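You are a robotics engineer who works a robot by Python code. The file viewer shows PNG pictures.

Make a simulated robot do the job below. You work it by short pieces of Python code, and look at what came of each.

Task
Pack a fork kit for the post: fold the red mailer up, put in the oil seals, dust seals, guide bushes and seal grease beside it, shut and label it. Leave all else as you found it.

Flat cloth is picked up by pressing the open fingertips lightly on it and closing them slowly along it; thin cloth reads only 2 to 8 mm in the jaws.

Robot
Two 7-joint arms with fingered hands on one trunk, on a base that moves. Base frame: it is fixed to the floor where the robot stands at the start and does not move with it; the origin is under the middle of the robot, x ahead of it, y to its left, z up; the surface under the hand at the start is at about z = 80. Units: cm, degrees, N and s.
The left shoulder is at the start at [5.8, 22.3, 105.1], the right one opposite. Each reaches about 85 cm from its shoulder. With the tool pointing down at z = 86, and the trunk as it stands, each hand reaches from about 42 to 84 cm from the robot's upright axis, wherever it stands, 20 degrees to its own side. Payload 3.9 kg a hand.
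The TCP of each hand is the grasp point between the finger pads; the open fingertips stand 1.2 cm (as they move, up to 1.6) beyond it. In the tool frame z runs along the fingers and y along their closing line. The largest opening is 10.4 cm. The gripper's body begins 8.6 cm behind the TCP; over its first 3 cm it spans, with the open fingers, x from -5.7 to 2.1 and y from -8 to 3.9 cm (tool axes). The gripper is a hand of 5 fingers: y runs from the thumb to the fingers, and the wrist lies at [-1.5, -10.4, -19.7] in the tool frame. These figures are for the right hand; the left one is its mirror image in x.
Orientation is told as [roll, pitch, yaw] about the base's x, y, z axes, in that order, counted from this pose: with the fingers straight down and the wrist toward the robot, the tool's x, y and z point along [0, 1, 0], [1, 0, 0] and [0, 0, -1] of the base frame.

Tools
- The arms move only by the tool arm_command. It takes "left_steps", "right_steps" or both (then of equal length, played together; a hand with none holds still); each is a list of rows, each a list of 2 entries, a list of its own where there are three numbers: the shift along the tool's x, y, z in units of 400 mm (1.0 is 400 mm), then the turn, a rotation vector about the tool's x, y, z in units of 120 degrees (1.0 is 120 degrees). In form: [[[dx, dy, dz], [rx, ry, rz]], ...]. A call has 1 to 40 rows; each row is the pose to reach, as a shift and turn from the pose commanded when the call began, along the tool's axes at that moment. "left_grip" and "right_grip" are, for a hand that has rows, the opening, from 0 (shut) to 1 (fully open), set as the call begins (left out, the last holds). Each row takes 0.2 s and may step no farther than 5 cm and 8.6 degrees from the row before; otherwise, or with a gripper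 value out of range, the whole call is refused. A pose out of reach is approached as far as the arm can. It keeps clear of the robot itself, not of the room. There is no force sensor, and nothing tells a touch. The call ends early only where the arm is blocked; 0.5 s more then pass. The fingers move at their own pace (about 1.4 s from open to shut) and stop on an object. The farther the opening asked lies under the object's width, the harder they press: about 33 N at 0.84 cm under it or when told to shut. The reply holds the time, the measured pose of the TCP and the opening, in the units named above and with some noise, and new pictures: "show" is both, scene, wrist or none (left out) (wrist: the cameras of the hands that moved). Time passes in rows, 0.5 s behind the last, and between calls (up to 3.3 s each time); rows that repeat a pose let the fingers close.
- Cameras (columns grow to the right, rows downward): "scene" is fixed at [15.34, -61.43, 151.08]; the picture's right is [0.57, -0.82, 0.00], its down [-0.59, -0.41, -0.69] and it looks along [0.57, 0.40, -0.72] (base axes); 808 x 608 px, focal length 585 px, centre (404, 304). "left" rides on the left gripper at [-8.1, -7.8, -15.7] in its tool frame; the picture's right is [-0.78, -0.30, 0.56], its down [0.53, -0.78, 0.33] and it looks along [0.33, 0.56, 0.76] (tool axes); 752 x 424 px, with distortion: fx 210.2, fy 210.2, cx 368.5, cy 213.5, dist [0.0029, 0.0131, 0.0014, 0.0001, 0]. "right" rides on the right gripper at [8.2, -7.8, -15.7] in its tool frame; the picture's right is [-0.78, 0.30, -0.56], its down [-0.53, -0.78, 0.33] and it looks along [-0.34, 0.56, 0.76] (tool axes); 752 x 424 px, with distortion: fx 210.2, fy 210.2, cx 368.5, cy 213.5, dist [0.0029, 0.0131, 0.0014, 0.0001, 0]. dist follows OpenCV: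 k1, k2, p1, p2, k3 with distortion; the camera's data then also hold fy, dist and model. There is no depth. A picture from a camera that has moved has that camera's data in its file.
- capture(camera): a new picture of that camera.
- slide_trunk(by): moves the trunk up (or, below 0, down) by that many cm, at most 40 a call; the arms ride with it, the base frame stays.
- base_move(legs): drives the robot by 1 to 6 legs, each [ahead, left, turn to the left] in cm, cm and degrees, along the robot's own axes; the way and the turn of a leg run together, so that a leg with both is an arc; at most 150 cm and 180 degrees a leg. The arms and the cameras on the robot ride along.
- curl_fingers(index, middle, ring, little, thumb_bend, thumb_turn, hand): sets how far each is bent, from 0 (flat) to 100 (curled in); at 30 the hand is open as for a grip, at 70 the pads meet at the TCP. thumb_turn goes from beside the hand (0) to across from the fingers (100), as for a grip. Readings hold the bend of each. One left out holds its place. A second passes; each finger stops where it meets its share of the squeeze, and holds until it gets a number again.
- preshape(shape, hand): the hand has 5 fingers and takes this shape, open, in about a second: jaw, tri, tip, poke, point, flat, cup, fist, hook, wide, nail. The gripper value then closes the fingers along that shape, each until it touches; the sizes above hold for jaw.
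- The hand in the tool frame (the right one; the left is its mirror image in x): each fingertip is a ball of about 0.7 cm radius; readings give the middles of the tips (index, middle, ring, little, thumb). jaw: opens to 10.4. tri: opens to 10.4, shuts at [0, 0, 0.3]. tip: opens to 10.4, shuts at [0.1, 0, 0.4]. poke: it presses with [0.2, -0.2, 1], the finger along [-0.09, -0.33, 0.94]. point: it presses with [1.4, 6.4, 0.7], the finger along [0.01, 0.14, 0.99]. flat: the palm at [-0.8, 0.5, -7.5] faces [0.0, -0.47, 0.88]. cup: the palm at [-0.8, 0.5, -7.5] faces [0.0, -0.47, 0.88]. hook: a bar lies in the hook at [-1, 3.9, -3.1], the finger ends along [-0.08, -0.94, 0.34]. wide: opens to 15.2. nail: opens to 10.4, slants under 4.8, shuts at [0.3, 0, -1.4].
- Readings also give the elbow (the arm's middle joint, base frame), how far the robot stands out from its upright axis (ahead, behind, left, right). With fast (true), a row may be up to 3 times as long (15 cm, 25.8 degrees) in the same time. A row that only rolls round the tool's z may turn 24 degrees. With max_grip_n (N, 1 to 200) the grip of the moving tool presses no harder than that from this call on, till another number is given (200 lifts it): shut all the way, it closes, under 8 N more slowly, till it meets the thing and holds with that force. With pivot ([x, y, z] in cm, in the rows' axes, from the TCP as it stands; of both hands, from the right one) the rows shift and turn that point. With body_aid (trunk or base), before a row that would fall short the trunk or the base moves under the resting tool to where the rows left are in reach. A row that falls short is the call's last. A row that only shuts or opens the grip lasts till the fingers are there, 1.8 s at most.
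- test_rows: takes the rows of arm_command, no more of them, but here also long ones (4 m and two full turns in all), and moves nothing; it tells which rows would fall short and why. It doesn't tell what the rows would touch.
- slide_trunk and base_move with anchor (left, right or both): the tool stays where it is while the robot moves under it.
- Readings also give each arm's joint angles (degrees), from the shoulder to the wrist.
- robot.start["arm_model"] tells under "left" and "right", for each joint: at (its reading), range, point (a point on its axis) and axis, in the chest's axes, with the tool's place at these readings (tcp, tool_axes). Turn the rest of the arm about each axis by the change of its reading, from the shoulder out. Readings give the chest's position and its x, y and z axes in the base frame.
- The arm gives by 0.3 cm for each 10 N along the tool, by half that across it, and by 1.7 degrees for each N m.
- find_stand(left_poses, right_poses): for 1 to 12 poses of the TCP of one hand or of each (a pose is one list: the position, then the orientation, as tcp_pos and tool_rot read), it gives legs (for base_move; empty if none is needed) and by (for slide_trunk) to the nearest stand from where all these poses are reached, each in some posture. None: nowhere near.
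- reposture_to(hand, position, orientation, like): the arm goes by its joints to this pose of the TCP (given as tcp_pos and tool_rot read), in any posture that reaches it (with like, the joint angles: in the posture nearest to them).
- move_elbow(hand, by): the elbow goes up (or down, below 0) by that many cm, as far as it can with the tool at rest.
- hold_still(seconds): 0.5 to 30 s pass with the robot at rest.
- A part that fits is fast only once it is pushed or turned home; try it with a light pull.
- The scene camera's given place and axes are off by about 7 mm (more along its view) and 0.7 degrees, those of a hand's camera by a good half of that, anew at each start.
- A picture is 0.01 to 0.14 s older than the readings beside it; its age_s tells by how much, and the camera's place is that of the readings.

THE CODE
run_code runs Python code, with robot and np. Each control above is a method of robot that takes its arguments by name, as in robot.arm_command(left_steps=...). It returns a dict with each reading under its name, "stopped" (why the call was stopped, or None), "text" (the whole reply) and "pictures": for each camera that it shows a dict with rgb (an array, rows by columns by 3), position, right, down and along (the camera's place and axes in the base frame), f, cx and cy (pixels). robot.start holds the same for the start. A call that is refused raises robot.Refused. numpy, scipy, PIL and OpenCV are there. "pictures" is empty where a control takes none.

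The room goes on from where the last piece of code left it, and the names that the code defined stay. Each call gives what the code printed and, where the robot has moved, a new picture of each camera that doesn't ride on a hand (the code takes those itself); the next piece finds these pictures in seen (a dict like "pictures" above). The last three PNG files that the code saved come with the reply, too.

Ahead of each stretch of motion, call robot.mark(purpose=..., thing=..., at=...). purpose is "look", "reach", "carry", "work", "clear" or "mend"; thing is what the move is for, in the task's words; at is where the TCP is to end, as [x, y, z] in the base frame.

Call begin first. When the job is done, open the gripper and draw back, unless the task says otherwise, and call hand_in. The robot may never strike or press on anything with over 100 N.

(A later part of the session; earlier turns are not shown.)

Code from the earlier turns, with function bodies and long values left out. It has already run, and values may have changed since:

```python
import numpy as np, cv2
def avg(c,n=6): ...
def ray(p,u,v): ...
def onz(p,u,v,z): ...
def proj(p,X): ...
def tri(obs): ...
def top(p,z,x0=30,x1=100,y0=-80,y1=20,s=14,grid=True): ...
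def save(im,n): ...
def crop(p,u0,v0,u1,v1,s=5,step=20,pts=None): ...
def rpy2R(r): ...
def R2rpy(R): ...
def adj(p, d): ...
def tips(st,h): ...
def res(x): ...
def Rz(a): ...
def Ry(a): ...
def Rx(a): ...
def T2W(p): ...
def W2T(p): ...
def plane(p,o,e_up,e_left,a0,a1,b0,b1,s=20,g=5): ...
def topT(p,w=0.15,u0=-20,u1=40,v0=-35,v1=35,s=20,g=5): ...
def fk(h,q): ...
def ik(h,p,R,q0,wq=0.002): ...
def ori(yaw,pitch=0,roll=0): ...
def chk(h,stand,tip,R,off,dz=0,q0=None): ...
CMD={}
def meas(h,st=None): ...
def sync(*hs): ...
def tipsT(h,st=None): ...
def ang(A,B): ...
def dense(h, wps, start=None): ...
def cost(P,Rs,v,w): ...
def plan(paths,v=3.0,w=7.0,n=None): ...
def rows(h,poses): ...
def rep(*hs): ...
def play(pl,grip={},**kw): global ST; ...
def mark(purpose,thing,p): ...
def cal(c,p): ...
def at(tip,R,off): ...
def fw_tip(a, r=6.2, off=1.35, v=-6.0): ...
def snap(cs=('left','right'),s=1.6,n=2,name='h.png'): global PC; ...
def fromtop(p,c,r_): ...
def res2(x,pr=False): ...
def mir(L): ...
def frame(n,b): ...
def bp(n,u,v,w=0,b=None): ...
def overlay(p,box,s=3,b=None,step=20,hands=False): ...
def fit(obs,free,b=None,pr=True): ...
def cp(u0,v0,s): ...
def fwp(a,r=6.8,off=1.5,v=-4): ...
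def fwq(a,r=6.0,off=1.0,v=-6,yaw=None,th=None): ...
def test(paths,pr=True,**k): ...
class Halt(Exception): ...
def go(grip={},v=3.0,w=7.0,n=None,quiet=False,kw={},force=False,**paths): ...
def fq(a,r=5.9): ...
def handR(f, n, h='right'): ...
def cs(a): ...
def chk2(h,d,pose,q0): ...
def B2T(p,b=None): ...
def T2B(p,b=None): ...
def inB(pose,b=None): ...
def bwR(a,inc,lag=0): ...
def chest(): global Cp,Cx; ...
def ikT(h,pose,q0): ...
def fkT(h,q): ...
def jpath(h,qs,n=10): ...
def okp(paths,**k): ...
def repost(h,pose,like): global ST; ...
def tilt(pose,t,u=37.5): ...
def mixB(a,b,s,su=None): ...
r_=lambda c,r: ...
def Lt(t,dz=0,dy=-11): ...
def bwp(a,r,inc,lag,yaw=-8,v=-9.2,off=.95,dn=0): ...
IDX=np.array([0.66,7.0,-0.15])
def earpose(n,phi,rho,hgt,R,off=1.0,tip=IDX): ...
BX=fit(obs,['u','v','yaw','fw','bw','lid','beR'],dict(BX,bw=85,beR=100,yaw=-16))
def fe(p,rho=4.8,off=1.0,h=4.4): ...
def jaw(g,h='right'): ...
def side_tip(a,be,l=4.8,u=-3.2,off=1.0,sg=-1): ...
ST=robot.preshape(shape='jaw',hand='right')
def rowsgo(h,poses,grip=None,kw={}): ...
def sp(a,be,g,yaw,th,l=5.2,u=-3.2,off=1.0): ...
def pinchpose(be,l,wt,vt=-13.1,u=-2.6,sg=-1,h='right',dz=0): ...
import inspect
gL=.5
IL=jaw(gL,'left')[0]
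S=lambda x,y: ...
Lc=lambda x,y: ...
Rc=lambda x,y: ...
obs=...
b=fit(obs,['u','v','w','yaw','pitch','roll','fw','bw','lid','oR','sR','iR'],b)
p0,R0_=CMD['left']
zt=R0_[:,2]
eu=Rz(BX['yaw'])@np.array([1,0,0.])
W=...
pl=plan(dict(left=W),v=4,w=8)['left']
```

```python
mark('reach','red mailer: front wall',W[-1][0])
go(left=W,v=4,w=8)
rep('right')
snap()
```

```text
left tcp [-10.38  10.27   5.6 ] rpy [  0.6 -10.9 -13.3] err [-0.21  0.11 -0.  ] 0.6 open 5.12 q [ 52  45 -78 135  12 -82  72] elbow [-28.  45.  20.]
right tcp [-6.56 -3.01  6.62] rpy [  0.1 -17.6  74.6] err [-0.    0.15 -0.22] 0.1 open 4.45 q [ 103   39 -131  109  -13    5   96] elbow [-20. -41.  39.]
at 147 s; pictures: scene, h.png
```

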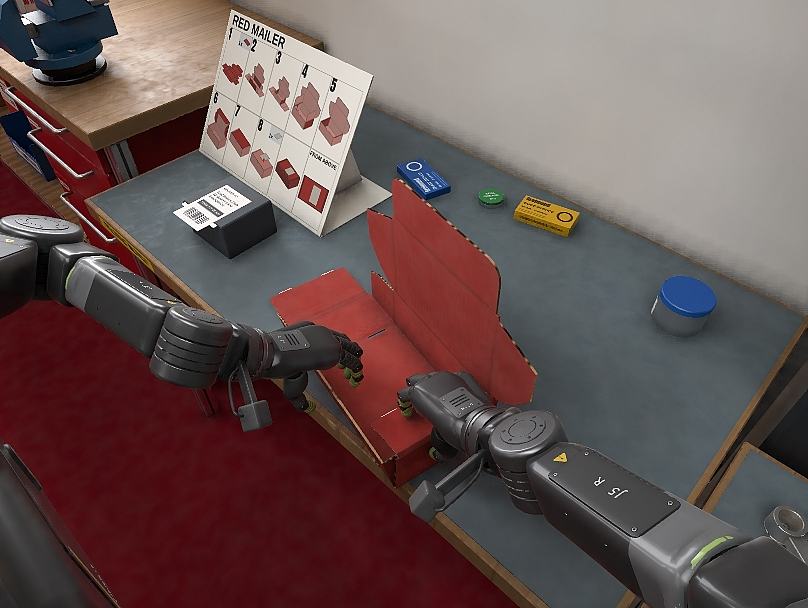

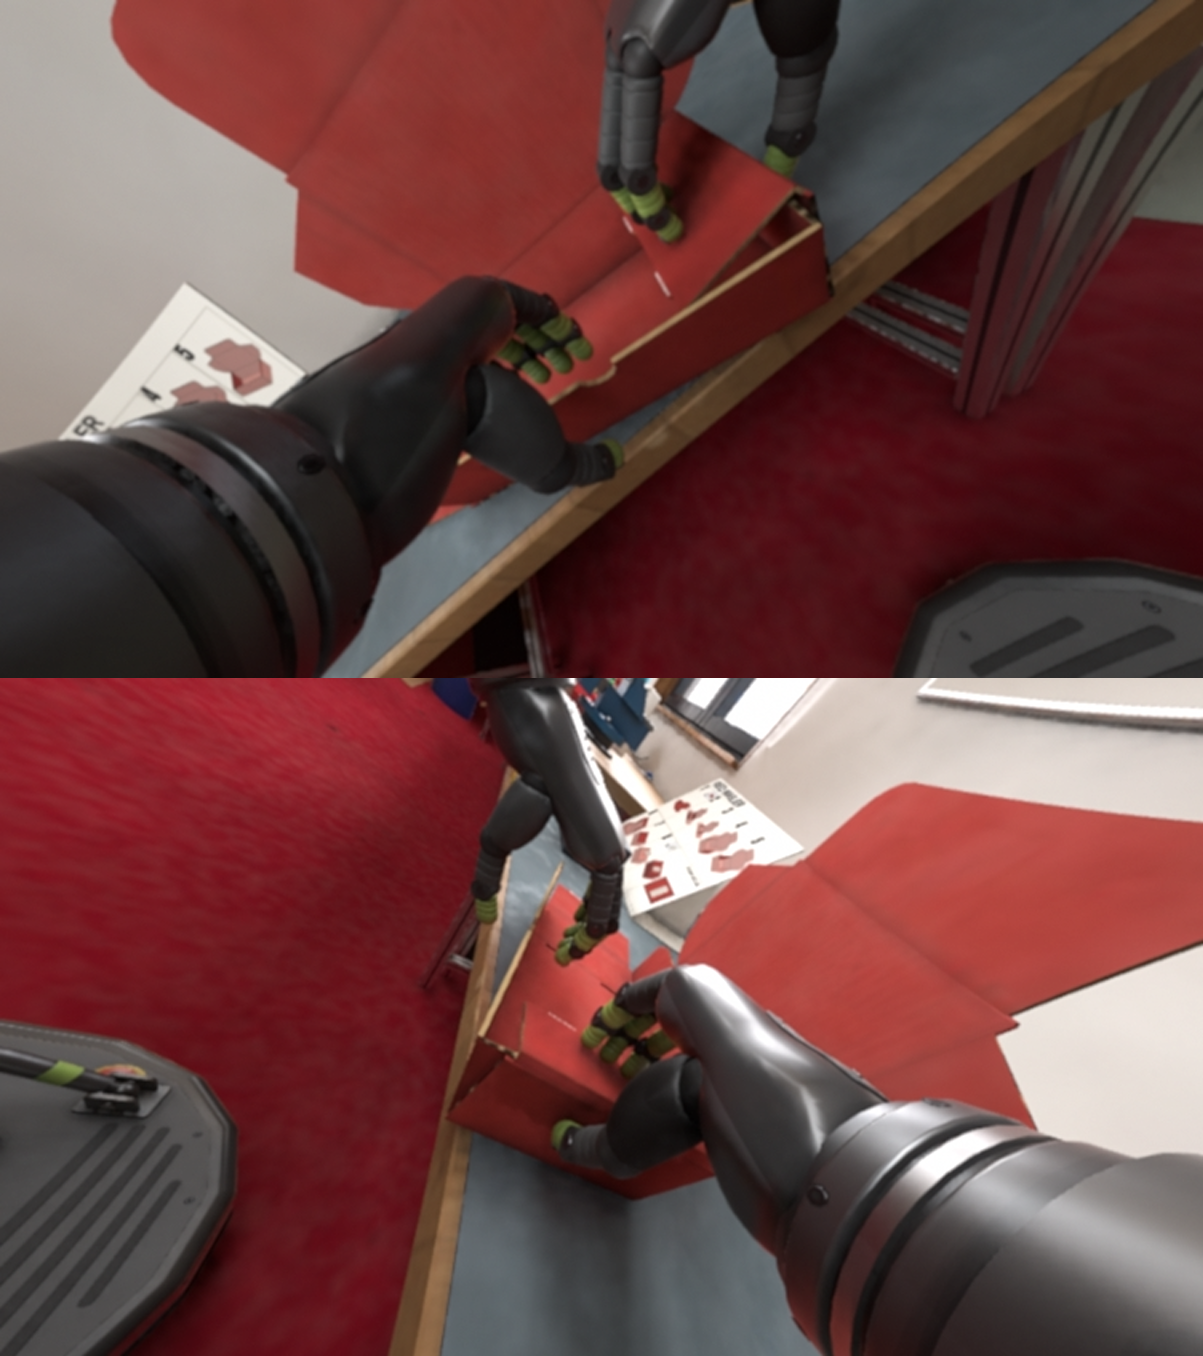

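```python
P1=inB((np.array([-8.8,2.2,5.5]),ori(0,-10,0)));P2=inB((np.array([-7.6,2.2,5.25]),ori(0,0,0)))
mark('work','red mailer: stand the front wall upright',P2[0])
go(left=[P1],grip={'left':0},n=3,kw={'max_grip_n':20})
go(left=[P2],n=4)
rep('right')
snap()
```

```text
left tcp [-10.13  10.3    5.58] rpy [  0.1 -10.2 -13.3] err [-0.06  0.16  0.08] 0.3 open 0.22 q [ 52  45 -77 135  13 -81  71] elbow [-28.  45.  20.]
left tcp [-8.97  9.87  5.55] rpy [  0.1   0.2 -13.8] err [-0.07  0.    0.3 ] 0.7 open 0.01 q [ 58  42 -75 128  30 -83  66] elbow [-26.  43.  22.]
right tcp [-6.72 -3.19  6.83] rpy [  0.1 -17.6  74.6] err [-0.16 -0.03 -0.01] 0.1 open 4.48 q [ 103   39 -131  109  -12    5   96] elbow [-20. -41.  40.]
at 150 s; pictures: scene, h.png
```

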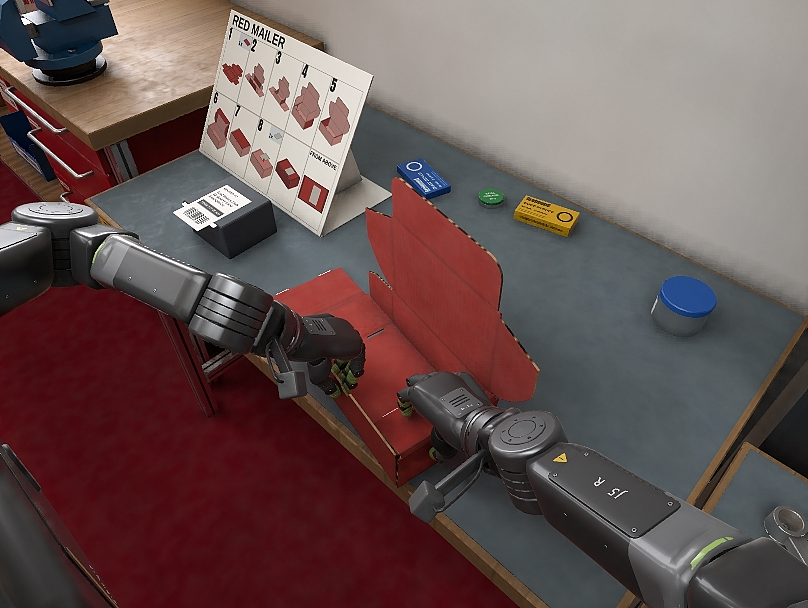

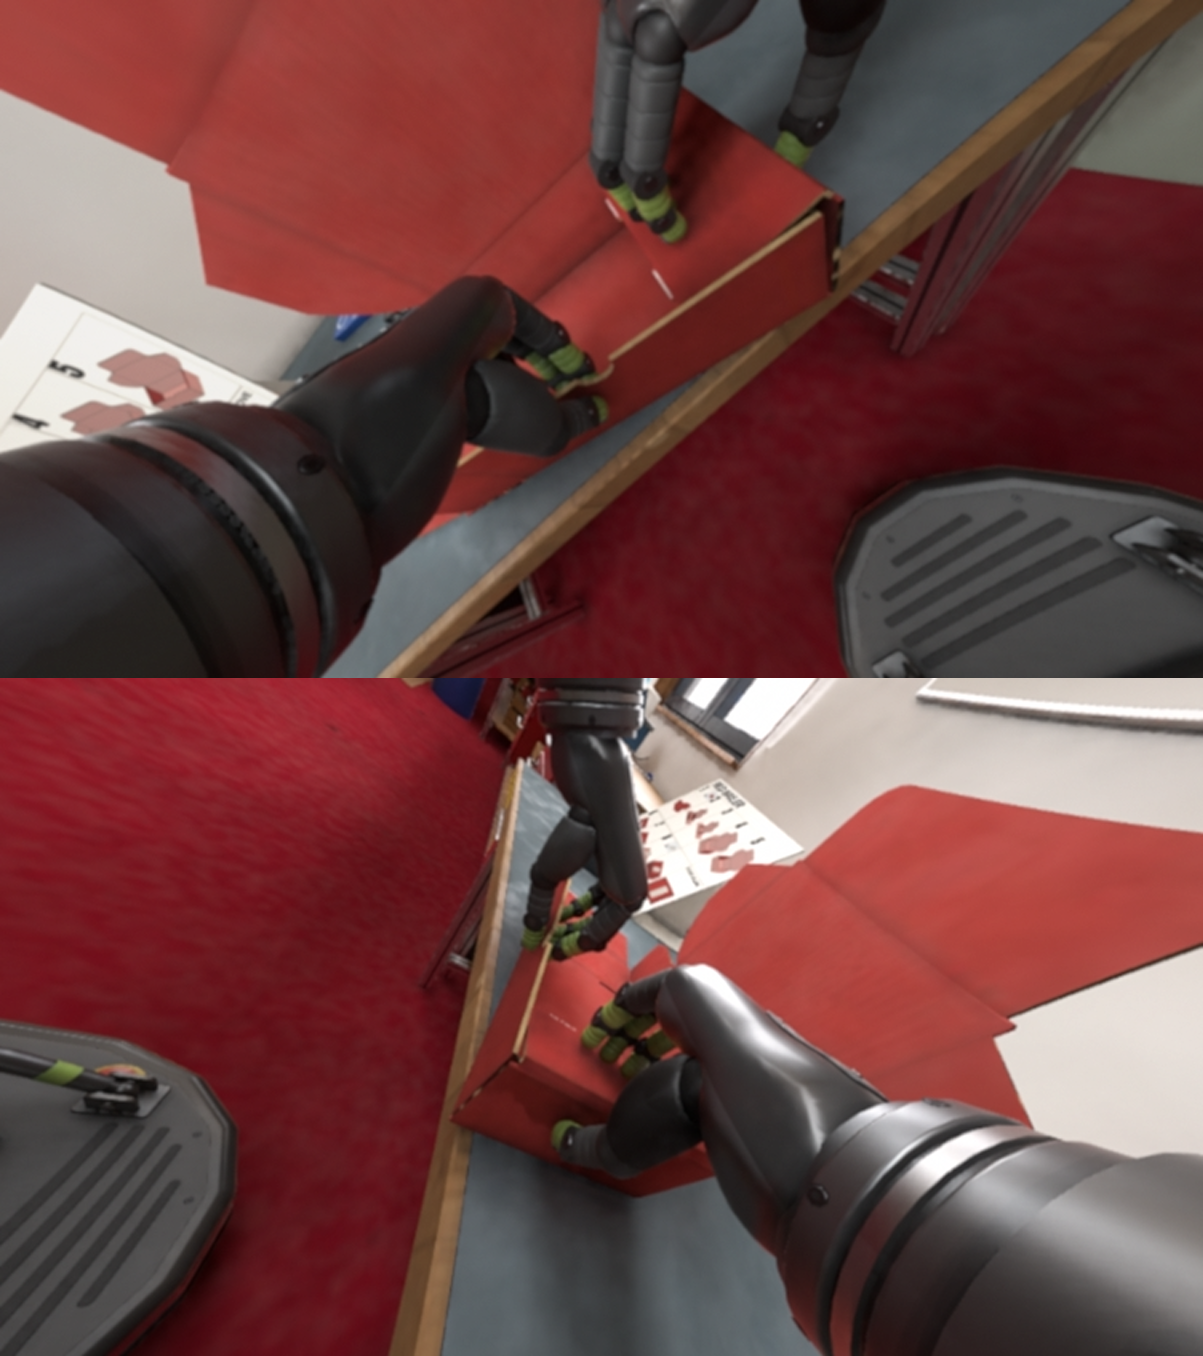

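```python
snap((),n=4)
save(np.hstack([crop(PC['left'],370,40,550,220,5,10),crop(PC['right'],270,150,450,330,5,10)]),'z2.png')
save(crop(PC['scene'],330,350,530,500,5,10),'z.png')
print(np.array([T2B(p) for p in tipsT('right')]).round(2), ST['right_bend'])
```

```text
[[ -2.96  -6.92   7.44]
 [ -1.29  -7.19   7.29]
 [  0.31  -7.74   7.57]
 [  1.82  -7.91   8.75]
 [ -2.62 -12.87   5.63]] [52.0, 53.0, 57.0, 56.0, 53.0, 100.0]
at 150 s; pictures: z2.png, z.png
```

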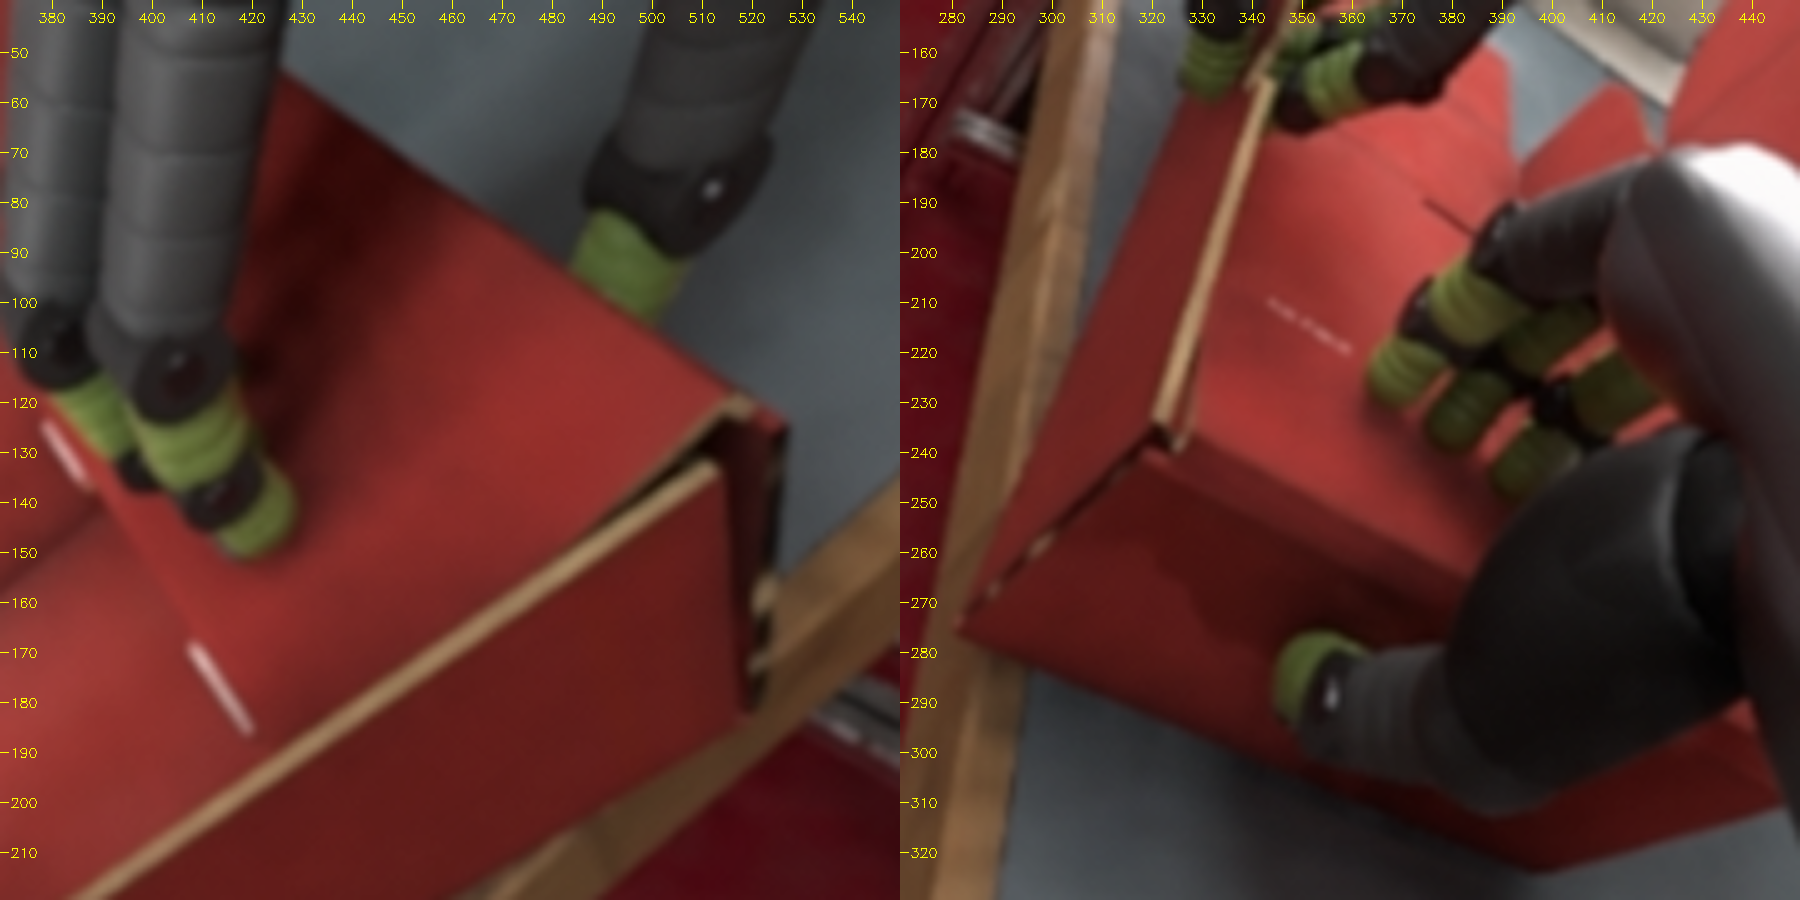

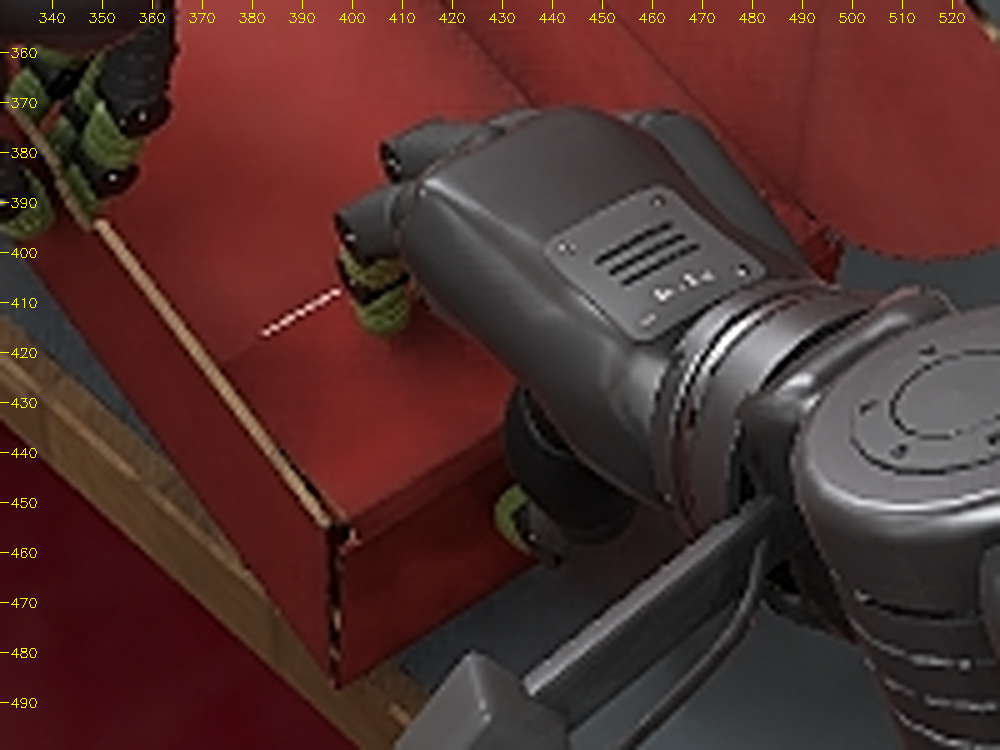

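```python
Wr=[pinchpose(be,l,wt,vt=-12.95,u=-2.6) for be,l,wt in [(135,4.4,4.9),(155,4.3,4.4),(180,4.1,4.1)]]
print(T2B(CMD['right'][0]),[(T2B(p[0]),round(g,2),round(t)) for p,g,t in Wr])
Wr=[w[0] for w in Wr]
if test(dict(right=Wr),n=6):
    mark('work','red mailer: roll the right inner wall in',Wr[-1][0])
    go(right=Wr,grip={'right':0},n=6,kw={'max_grip_n':12})
    print(np.array([T2B(p) for p in tipsT('right')]).round(2), ST['right_bend'])
    snap()
```

```text
[-2.36 -9.96  6.84] [(array([ -2.6 , -10.21,   5.7 ]), np.float64(0.4), -11), (array([ -2.6 , -10.71,   4.85]), np.float64(0.29), -5), (array([ -2.6 , -11.53,   4.31]), np.float64(0.12), 2)]
6 rows: every row is in reach
right tcp [-7.15 -4.4   4.29] rpy [-0.1  1.7 77.1] err [-0.    0.24 -0.02] 0.2 open 2.77 q [ 116   21 -146  106  -32    8  129] elbow [-18. -32.  47.]
[[ -3.21  -9.31   4.04]
 [ -1.55  -9.31   3.88]
 [  0.06  -8.79   4.21]
 [  1.5   -9.36   5.4 ]
 [ -2.83 -12.66   4.24]] [61.0, 60.0, 57.0, 63.0, 61.0, 100.0]
at 153 s; pictures: scene, h.png
```

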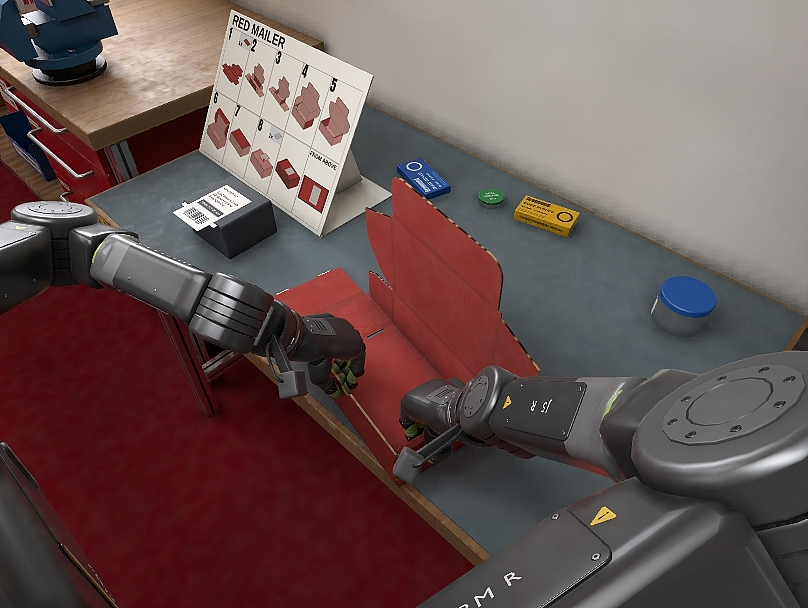

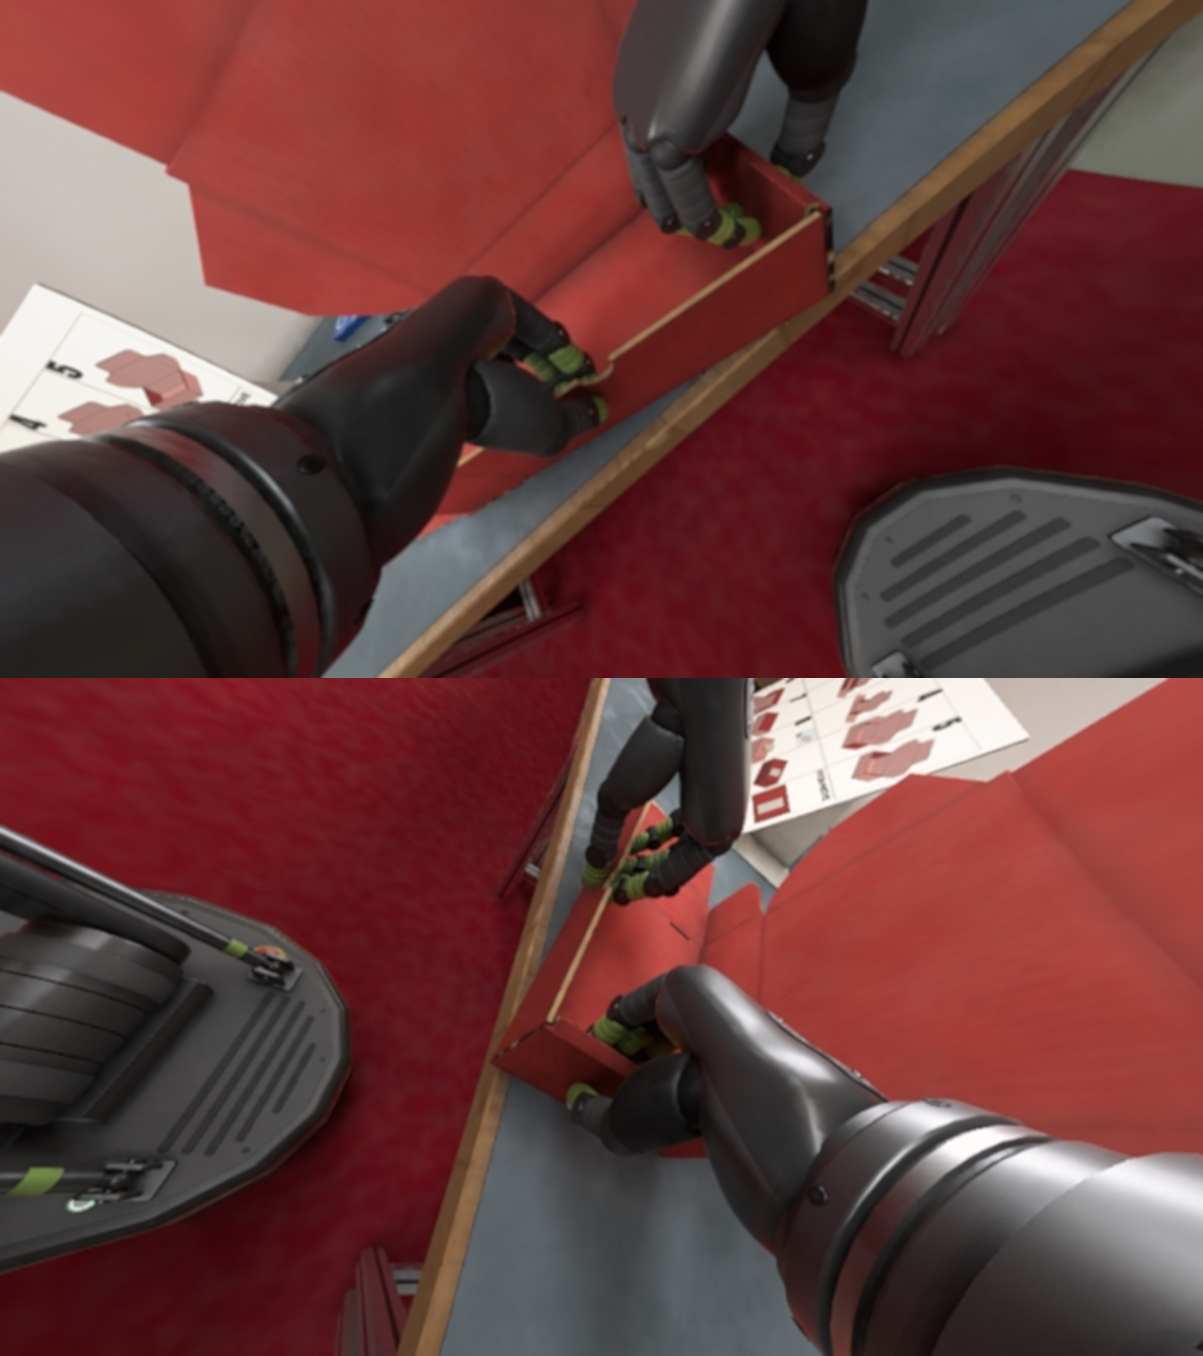

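```python
P=inB((np.array([-2.6,-11.75,4.3]),ori(90,1)))
mark('work','red mailer: press the right tabs into their slots',P[0])
go(right=[P],grip={'right':0},n=3,kw={'max_grip_n':35})
print(np.array([T2B(p) for p in tipsT('right')]).round(2), ST['right_bend'])
snap((),n=4)
save(np.hstack([crop(PC['left'],370,40,550,220,5,10),crop(PC['right'],290,150,470,330,5,10)]),'z2.png')
```

```text
right tcp [-7.23 -4.76  4.26] rpy [ 0.2  1.  76.8] err [-0.04  0.09 -0.04] 0.2 open 1.06 q [ 115   22 -146  106  -32    8  128] elbow [-18. -33.  46.]
[[ -3.35 -10.46   3.93]
 [ -1.62 -10.34   3.88]
 [  0.   -10.13   4.31]
 [  1.67 -10.35   5.4 ]
 [ -2.77 -12.22   4.09]] [67.0, 66.0, 65.0, 67.0, 67.0, 100.0]
at 154 s; pictures: scene, z2.png
```

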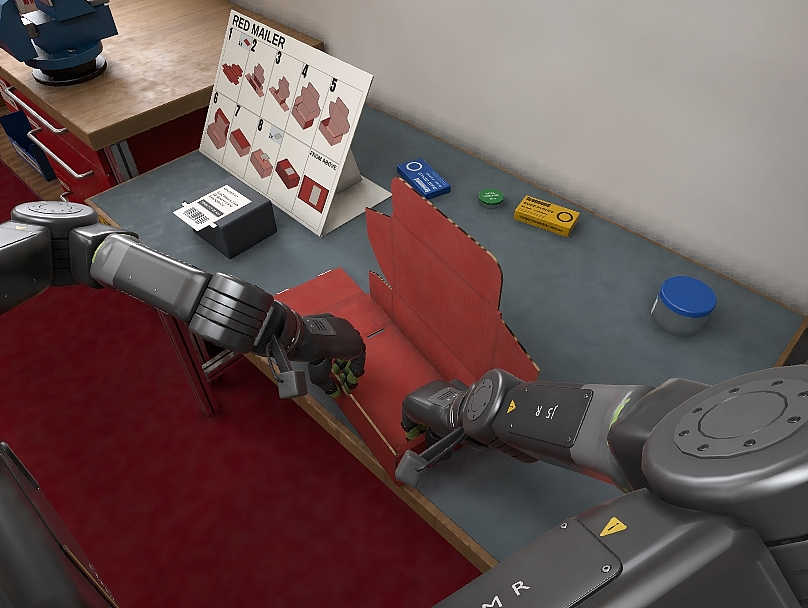

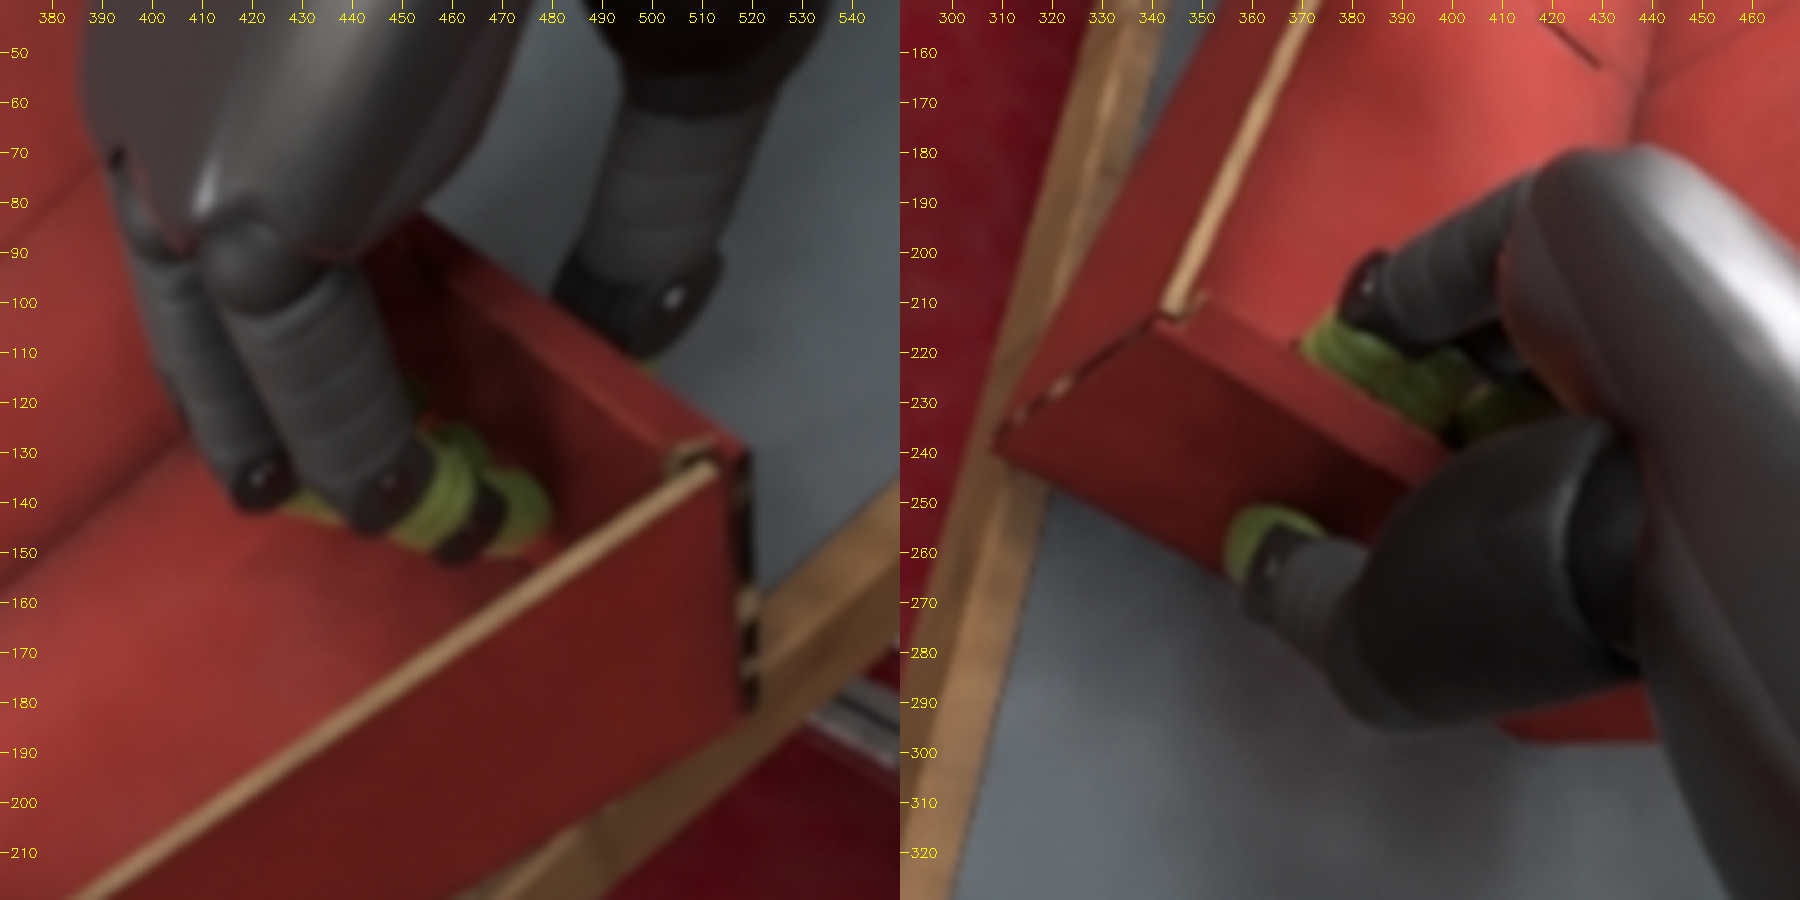

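```python
BO=dict(BX);BO.update(u=-1.66,v=5.09,yaw=-15.3)
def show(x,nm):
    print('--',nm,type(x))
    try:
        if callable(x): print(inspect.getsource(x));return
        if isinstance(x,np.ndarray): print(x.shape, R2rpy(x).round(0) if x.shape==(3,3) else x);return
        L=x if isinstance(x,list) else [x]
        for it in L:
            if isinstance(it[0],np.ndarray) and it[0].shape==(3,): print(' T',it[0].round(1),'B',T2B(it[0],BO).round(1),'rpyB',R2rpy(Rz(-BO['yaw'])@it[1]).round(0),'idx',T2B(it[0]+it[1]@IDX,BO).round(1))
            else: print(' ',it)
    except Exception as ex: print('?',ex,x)
for nm in ['H2','Lh','Re','e0','H3','sw','out','fe','J1','pre','und','lift','seq','steps']: show(globals()[nm],nm)
```

```text
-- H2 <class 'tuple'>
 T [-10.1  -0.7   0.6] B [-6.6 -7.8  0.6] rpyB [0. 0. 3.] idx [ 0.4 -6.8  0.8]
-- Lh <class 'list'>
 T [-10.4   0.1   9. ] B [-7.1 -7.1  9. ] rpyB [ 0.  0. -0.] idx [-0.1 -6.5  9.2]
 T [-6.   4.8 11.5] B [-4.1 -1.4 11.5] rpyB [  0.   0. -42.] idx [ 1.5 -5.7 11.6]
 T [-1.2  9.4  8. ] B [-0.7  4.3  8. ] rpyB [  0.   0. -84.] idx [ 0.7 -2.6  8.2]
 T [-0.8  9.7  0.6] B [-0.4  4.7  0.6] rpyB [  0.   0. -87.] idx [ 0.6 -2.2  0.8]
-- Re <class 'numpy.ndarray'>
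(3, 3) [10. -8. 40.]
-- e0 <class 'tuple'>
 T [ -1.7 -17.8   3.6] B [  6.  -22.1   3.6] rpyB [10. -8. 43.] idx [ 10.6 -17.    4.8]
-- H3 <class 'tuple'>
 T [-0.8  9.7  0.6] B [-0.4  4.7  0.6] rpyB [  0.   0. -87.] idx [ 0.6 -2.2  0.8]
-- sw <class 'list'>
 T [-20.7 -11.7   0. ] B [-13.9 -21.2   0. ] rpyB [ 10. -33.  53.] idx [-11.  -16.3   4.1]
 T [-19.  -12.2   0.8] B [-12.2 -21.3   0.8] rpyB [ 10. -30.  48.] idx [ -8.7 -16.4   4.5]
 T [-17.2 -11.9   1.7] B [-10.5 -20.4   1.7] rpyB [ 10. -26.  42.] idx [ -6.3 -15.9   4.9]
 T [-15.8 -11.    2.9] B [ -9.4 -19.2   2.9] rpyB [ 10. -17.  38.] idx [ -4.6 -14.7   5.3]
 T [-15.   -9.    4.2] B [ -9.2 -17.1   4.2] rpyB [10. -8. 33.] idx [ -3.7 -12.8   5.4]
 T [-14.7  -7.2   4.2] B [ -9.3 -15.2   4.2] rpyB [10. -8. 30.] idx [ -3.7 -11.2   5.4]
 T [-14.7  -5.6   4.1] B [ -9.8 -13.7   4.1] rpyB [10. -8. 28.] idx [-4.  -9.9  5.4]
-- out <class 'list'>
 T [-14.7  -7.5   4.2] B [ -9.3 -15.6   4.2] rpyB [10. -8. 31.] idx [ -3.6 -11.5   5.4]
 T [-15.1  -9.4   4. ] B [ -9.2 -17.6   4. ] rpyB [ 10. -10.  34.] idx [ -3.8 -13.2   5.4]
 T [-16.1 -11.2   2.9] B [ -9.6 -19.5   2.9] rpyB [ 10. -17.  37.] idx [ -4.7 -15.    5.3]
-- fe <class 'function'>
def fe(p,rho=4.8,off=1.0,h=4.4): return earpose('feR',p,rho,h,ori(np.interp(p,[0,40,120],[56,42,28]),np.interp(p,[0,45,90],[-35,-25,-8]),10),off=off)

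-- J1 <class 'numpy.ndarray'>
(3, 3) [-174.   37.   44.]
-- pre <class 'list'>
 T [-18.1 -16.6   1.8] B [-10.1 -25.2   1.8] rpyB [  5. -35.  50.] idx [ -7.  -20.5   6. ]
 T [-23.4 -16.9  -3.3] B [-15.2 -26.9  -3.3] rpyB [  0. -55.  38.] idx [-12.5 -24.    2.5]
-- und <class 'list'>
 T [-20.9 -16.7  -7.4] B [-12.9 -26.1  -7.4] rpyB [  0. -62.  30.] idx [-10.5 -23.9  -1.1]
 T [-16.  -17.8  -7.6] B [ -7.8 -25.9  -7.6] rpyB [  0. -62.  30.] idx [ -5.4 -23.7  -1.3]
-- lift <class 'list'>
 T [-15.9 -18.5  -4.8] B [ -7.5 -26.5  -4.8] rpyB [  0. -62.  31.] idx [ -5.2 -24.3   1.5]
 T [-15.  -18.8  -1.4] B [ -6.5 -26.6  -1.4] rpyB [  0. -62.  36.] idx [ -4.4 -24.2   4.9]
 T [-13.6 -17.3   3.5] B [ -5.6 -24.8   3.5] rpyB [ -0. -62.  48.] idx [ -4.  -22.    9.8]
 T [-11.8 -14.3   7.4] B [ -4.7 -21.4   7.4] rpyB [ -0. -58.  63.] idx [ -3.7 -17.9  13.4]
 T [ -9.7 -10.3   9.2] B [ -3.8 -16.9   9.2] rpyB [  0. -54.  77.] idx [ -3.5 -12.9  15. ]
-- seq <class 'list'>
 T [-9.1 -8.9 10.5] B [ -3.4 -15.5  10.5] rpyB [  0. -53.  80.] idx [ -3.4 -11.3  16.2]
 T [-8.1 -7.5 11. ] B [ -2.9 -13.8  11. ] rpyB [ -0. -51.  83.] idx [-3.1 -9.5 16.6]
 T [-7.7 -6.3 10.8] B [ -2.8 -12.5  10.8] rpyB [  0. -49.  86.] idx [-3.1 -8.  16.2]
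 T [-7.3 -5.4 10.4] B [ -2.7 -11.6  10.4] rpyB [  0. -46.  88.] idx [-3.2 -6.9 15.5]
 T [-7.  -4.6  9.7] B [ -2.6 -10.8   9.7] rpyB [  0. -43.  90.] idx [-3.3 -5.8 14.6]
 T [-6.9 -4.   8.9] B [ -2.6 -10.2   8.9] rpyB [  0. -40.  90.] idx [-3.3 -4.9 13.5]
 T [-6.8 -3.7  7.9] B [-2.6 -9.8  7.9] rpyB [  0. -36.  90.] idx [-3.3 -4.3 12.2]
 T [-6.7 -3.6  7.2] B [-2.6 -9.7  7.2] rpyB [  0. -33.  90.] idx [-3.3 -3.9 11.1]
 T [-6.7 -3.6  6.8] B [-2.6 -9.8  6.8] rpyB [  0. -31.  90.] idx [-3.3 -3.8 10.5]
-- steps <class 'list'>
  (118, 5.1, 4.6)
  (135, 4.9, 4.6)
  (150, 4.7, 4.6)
at 154 s; pictures: none, as the robot has not moved
```

```python
BM=dict(BX);BM.update(u=-1.7,v=-5.1,yaw=15.3)
def carry(h,b0,b1,lift=0.0,pose=None):
    p,R=pose or CMD[h];pb=T2B(p,b0);Rb=Rz(-b0['yaw'])@R
    return B2T(pb,b1)+[0,0,lift],Rz(b1['yaw'])@Rb
Pm=carry('right',BX,BM)
print(Pm[0],R2rpy(Pm[1]))
test(dict(right=[Pm]))
Hh=inB((np.array([-0.6,-4,0.7]),ori(87)),BM)
test(dict(right=[Pm,(Pm[0]+[0,2,2],Pm[1]),Hh]))
# dispenser
Sc=PC['scene']
for uv,z in [((232,259),0),((277,231),0),((197,236),0)]: print(W2T(onz(Sc,*uv,79.98+z)))
save(crop(Sc,160,170,300,280,7,10),'z.png')
```

```text
[ -1.11 -17.12   4.3 ] [  0.    1.  105.3]
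6 rows: every row is in reach
11 rows: every row is in reach
[-0.9 48.1  0. ]
[ 9.64 48.56  0.  ]
[-1.66 58.28  0.  ]
at 154 s; pictures: scene, z.png
```

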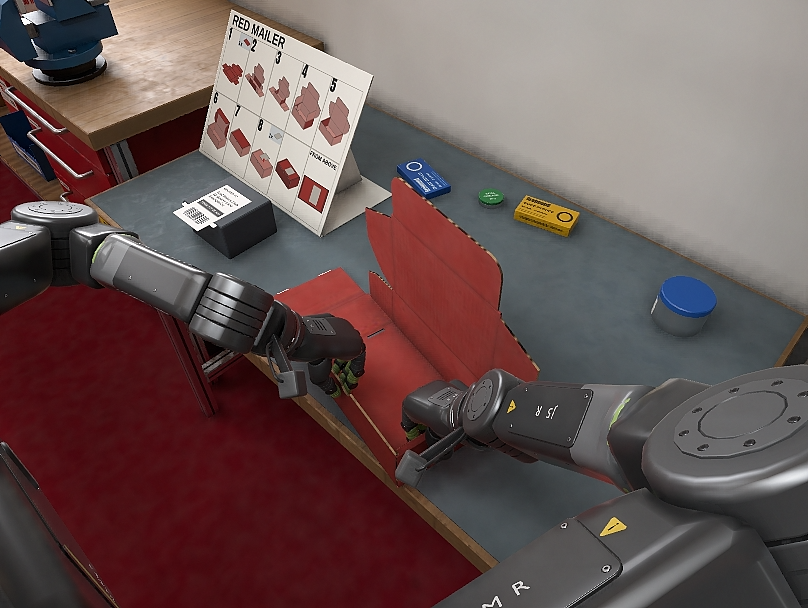

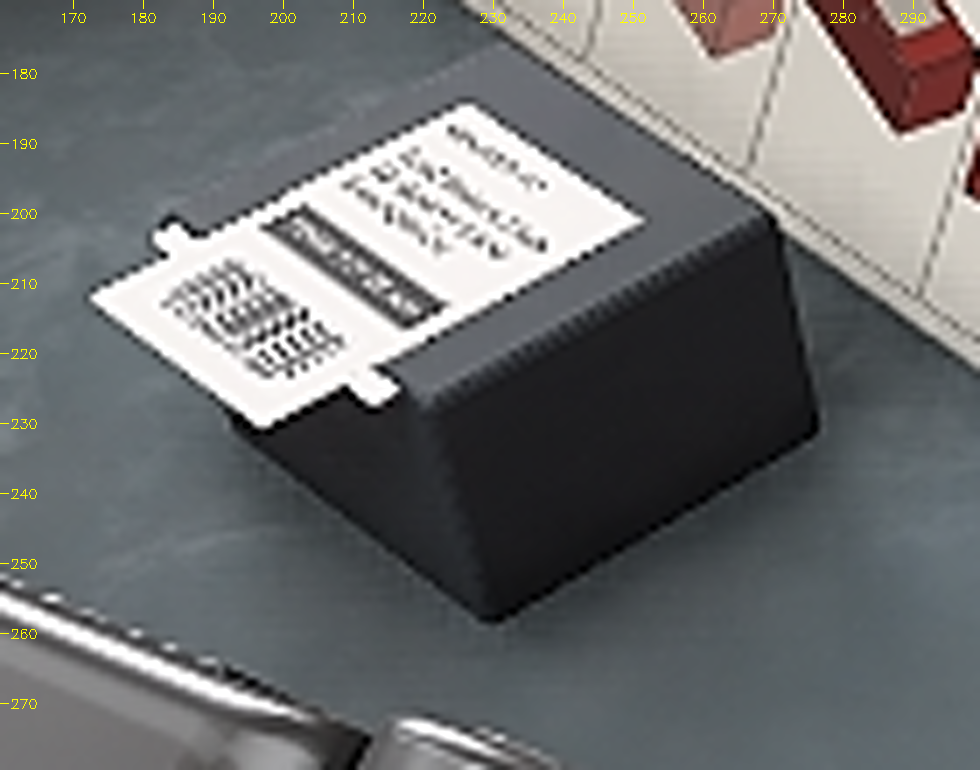

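```python
def plan2(h,wps,n,start=None,v=3,w=7):
    keep=CMD[h]
    if start is not None: CMD[h]=start
    try: return plan({h:wps},v,w,n)[h]
    finally: CMD[h]=keep
def both(L=None,R=None,grip={},kw={},dry=False):
    pl={h:x for h,x in (('left',L),('right',R)) if x is not None};N=max(map(len,pl.values()))
    pl={h:x+[x[-1]]*(N-len(x)) for h,x in pl.items()}
    r=robot.test_rows(**{h+'_steps':rows(h,pl[h][:40]) for h in pl})
    if 'short' in r['text']: print(r['text']);raise Halt('reach')
    if dry: print(N,'rows ok');return
    ok=play(pl,grip,**kw)
    if 'short' in ST['text']: print([l for l in ST['text'].split('\n') if 'short' in l]);sync(*pl);ok=False
    rep(*pl)
    if not ok: raise Halt('stopped')
IDXL=IDX*[-1,1,1]
ReL=ori(-42,-8,-10)
p0,R0_=CMD['left']
hov=inB(at(np.array([4.5,24.5,9.5]),ReL,IDXL),BM)
Lw=[(p0+[0,0,.3],R0_),(p0+[-.3,.5,5.5],R0_),(p0+[-1.5,6,8],ori(-18,-3,-4)),hov]
L=[CMD['left']]+plan2('left',Lw,11)
Rr=[CMD['right']]*5+plan2('right',[(Pm[0]+[0,0,.05],Pm[1])],8)
for (p,R),(q,Q) in zip(L+[L[-1]],Rr): print(p.round(1),q.round(1))
both(L,Rr,dry=True)
mark('carry','red mailer: slide it round so the left side overhangs',Pm[0])
both(L,Rr,grip={'left':.45})
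BX.update(u=-1.7,v=-5.1,yaw=15.3,fw=89,bw=91,oR=90,sR=90,iR=90,feR=90,beR=90)
snap()
```

```text
[-8.9  9.9  5.2] [-7.2 -4.9  4.3]
[-8.9  9.9  6.4] [-7.2 -4.9  4.3]
[-9.  10.   8.5] [-7.2 -4.9  4.3]
[-9.2 10.3 10.6] [-7.2 -4.9  4.3]
[-9.6 11.7 12. ] [-7.2 -4.9  4.3]
[-10.1  13.6  12.8] [-6.7 -5.8  4.3]
[-10.4  15.7  13.2] [-5.9 -7.5  4.3]
[-10.4  17.7  13. ] [-5.  -9.3  4.3]
[-10.3  19.6  12.1] [ -4.2 -11.    4.3]
[-10.2  21.3  10.7] [ -3.3 -12.7   4.3]
[-9.9 22.7  9.2] [ -2.4 -14.4   4.3]
[-9.7 23.4  8.3] [ -1.6 -16.2   4.3]
[-9.7 23.4  8.3] [ -1.1 -17.1   4.4]
13 rows ok
left tcp [-9.59 23.47  8.4 ] rpy [ -9.8  -7.9 -26.7] err [0.12 0.1  0.13] 0.2 open 4.59 q [ 49  78 -65 127  60 -36  31] elbow [-40.  54.  31.]
right tcp [ -0.97 -17.15   4.39] rpy [ -0.1   0.9 105.2] err [ 0.14 -0.03  0.04] 0.2 open 0.72 q [ 100   38 -125   79  -35   55   88] elbow [-20. -41.  38.]
at 159 s; pictures: scene, h.png
```

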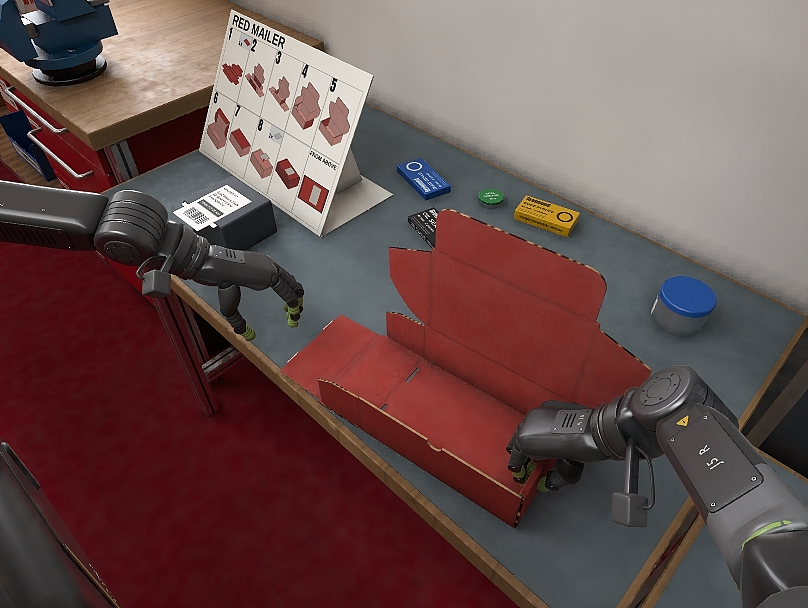

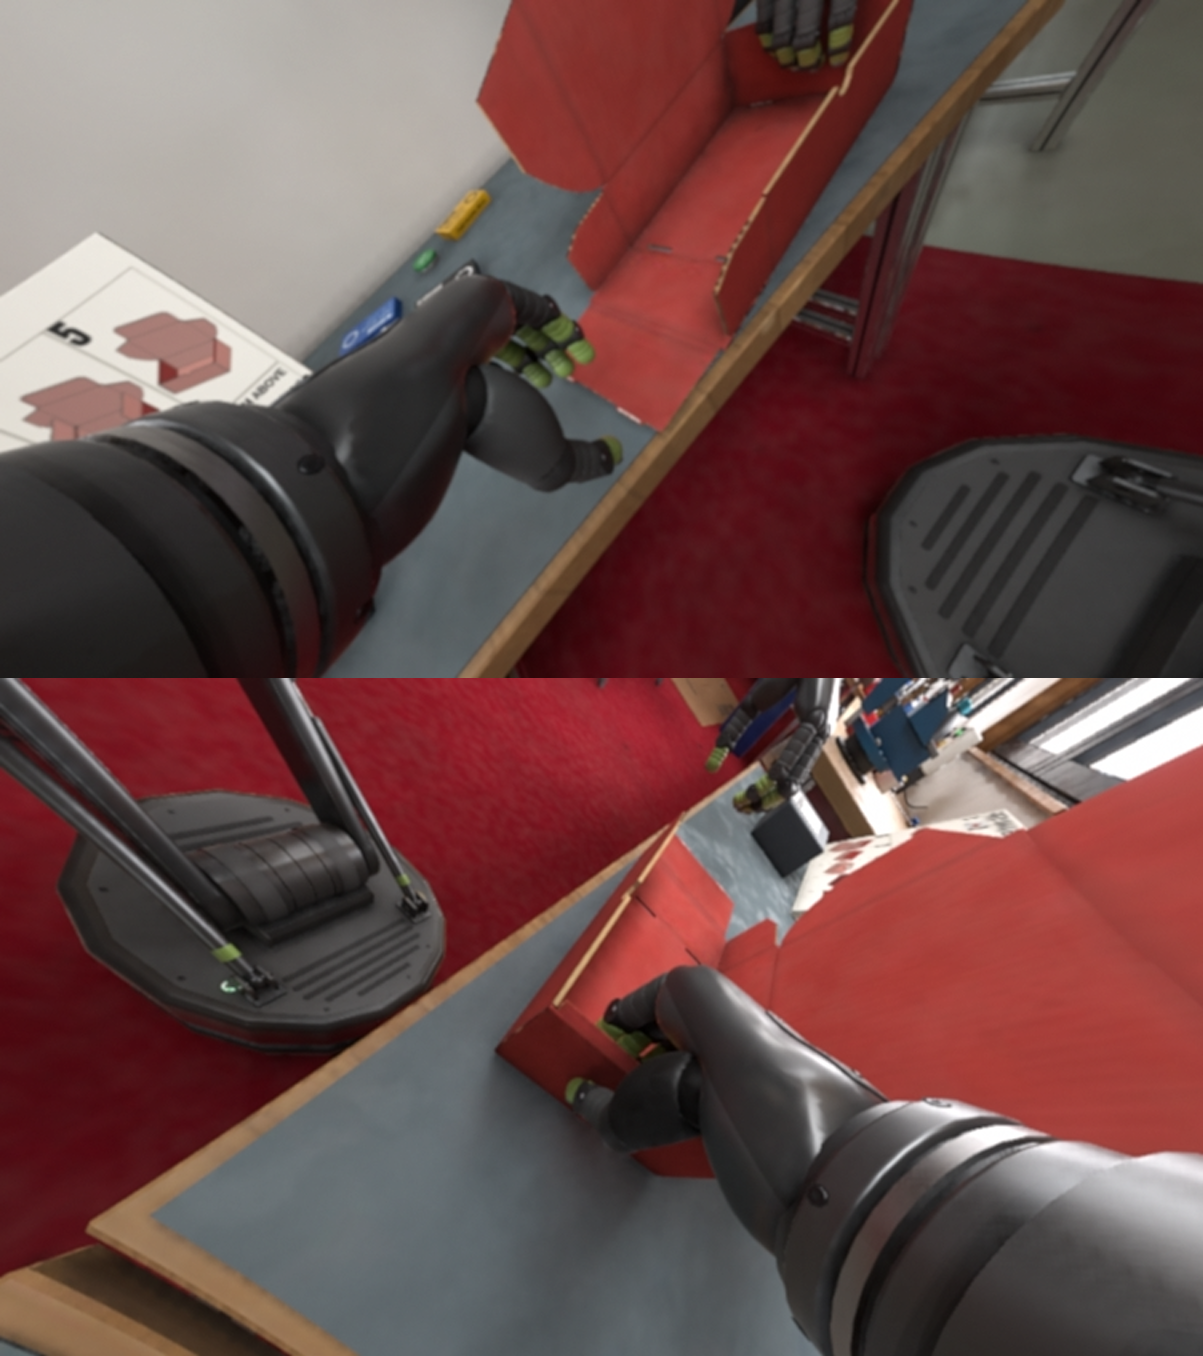

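```python
snap((),n=4)
save(crop(PC['scene'],270,200,670,540,3,20),'z.png')
save(np.hstack([crop(PC['left'],340,0,580,280,4,20),cv2.resize(crop(PC['left'],445,20,515,90,10,10),(700,1120))[:1120]]),'z2.png')
```

```text
at 159 s; pictures: z.png, z2.png
```

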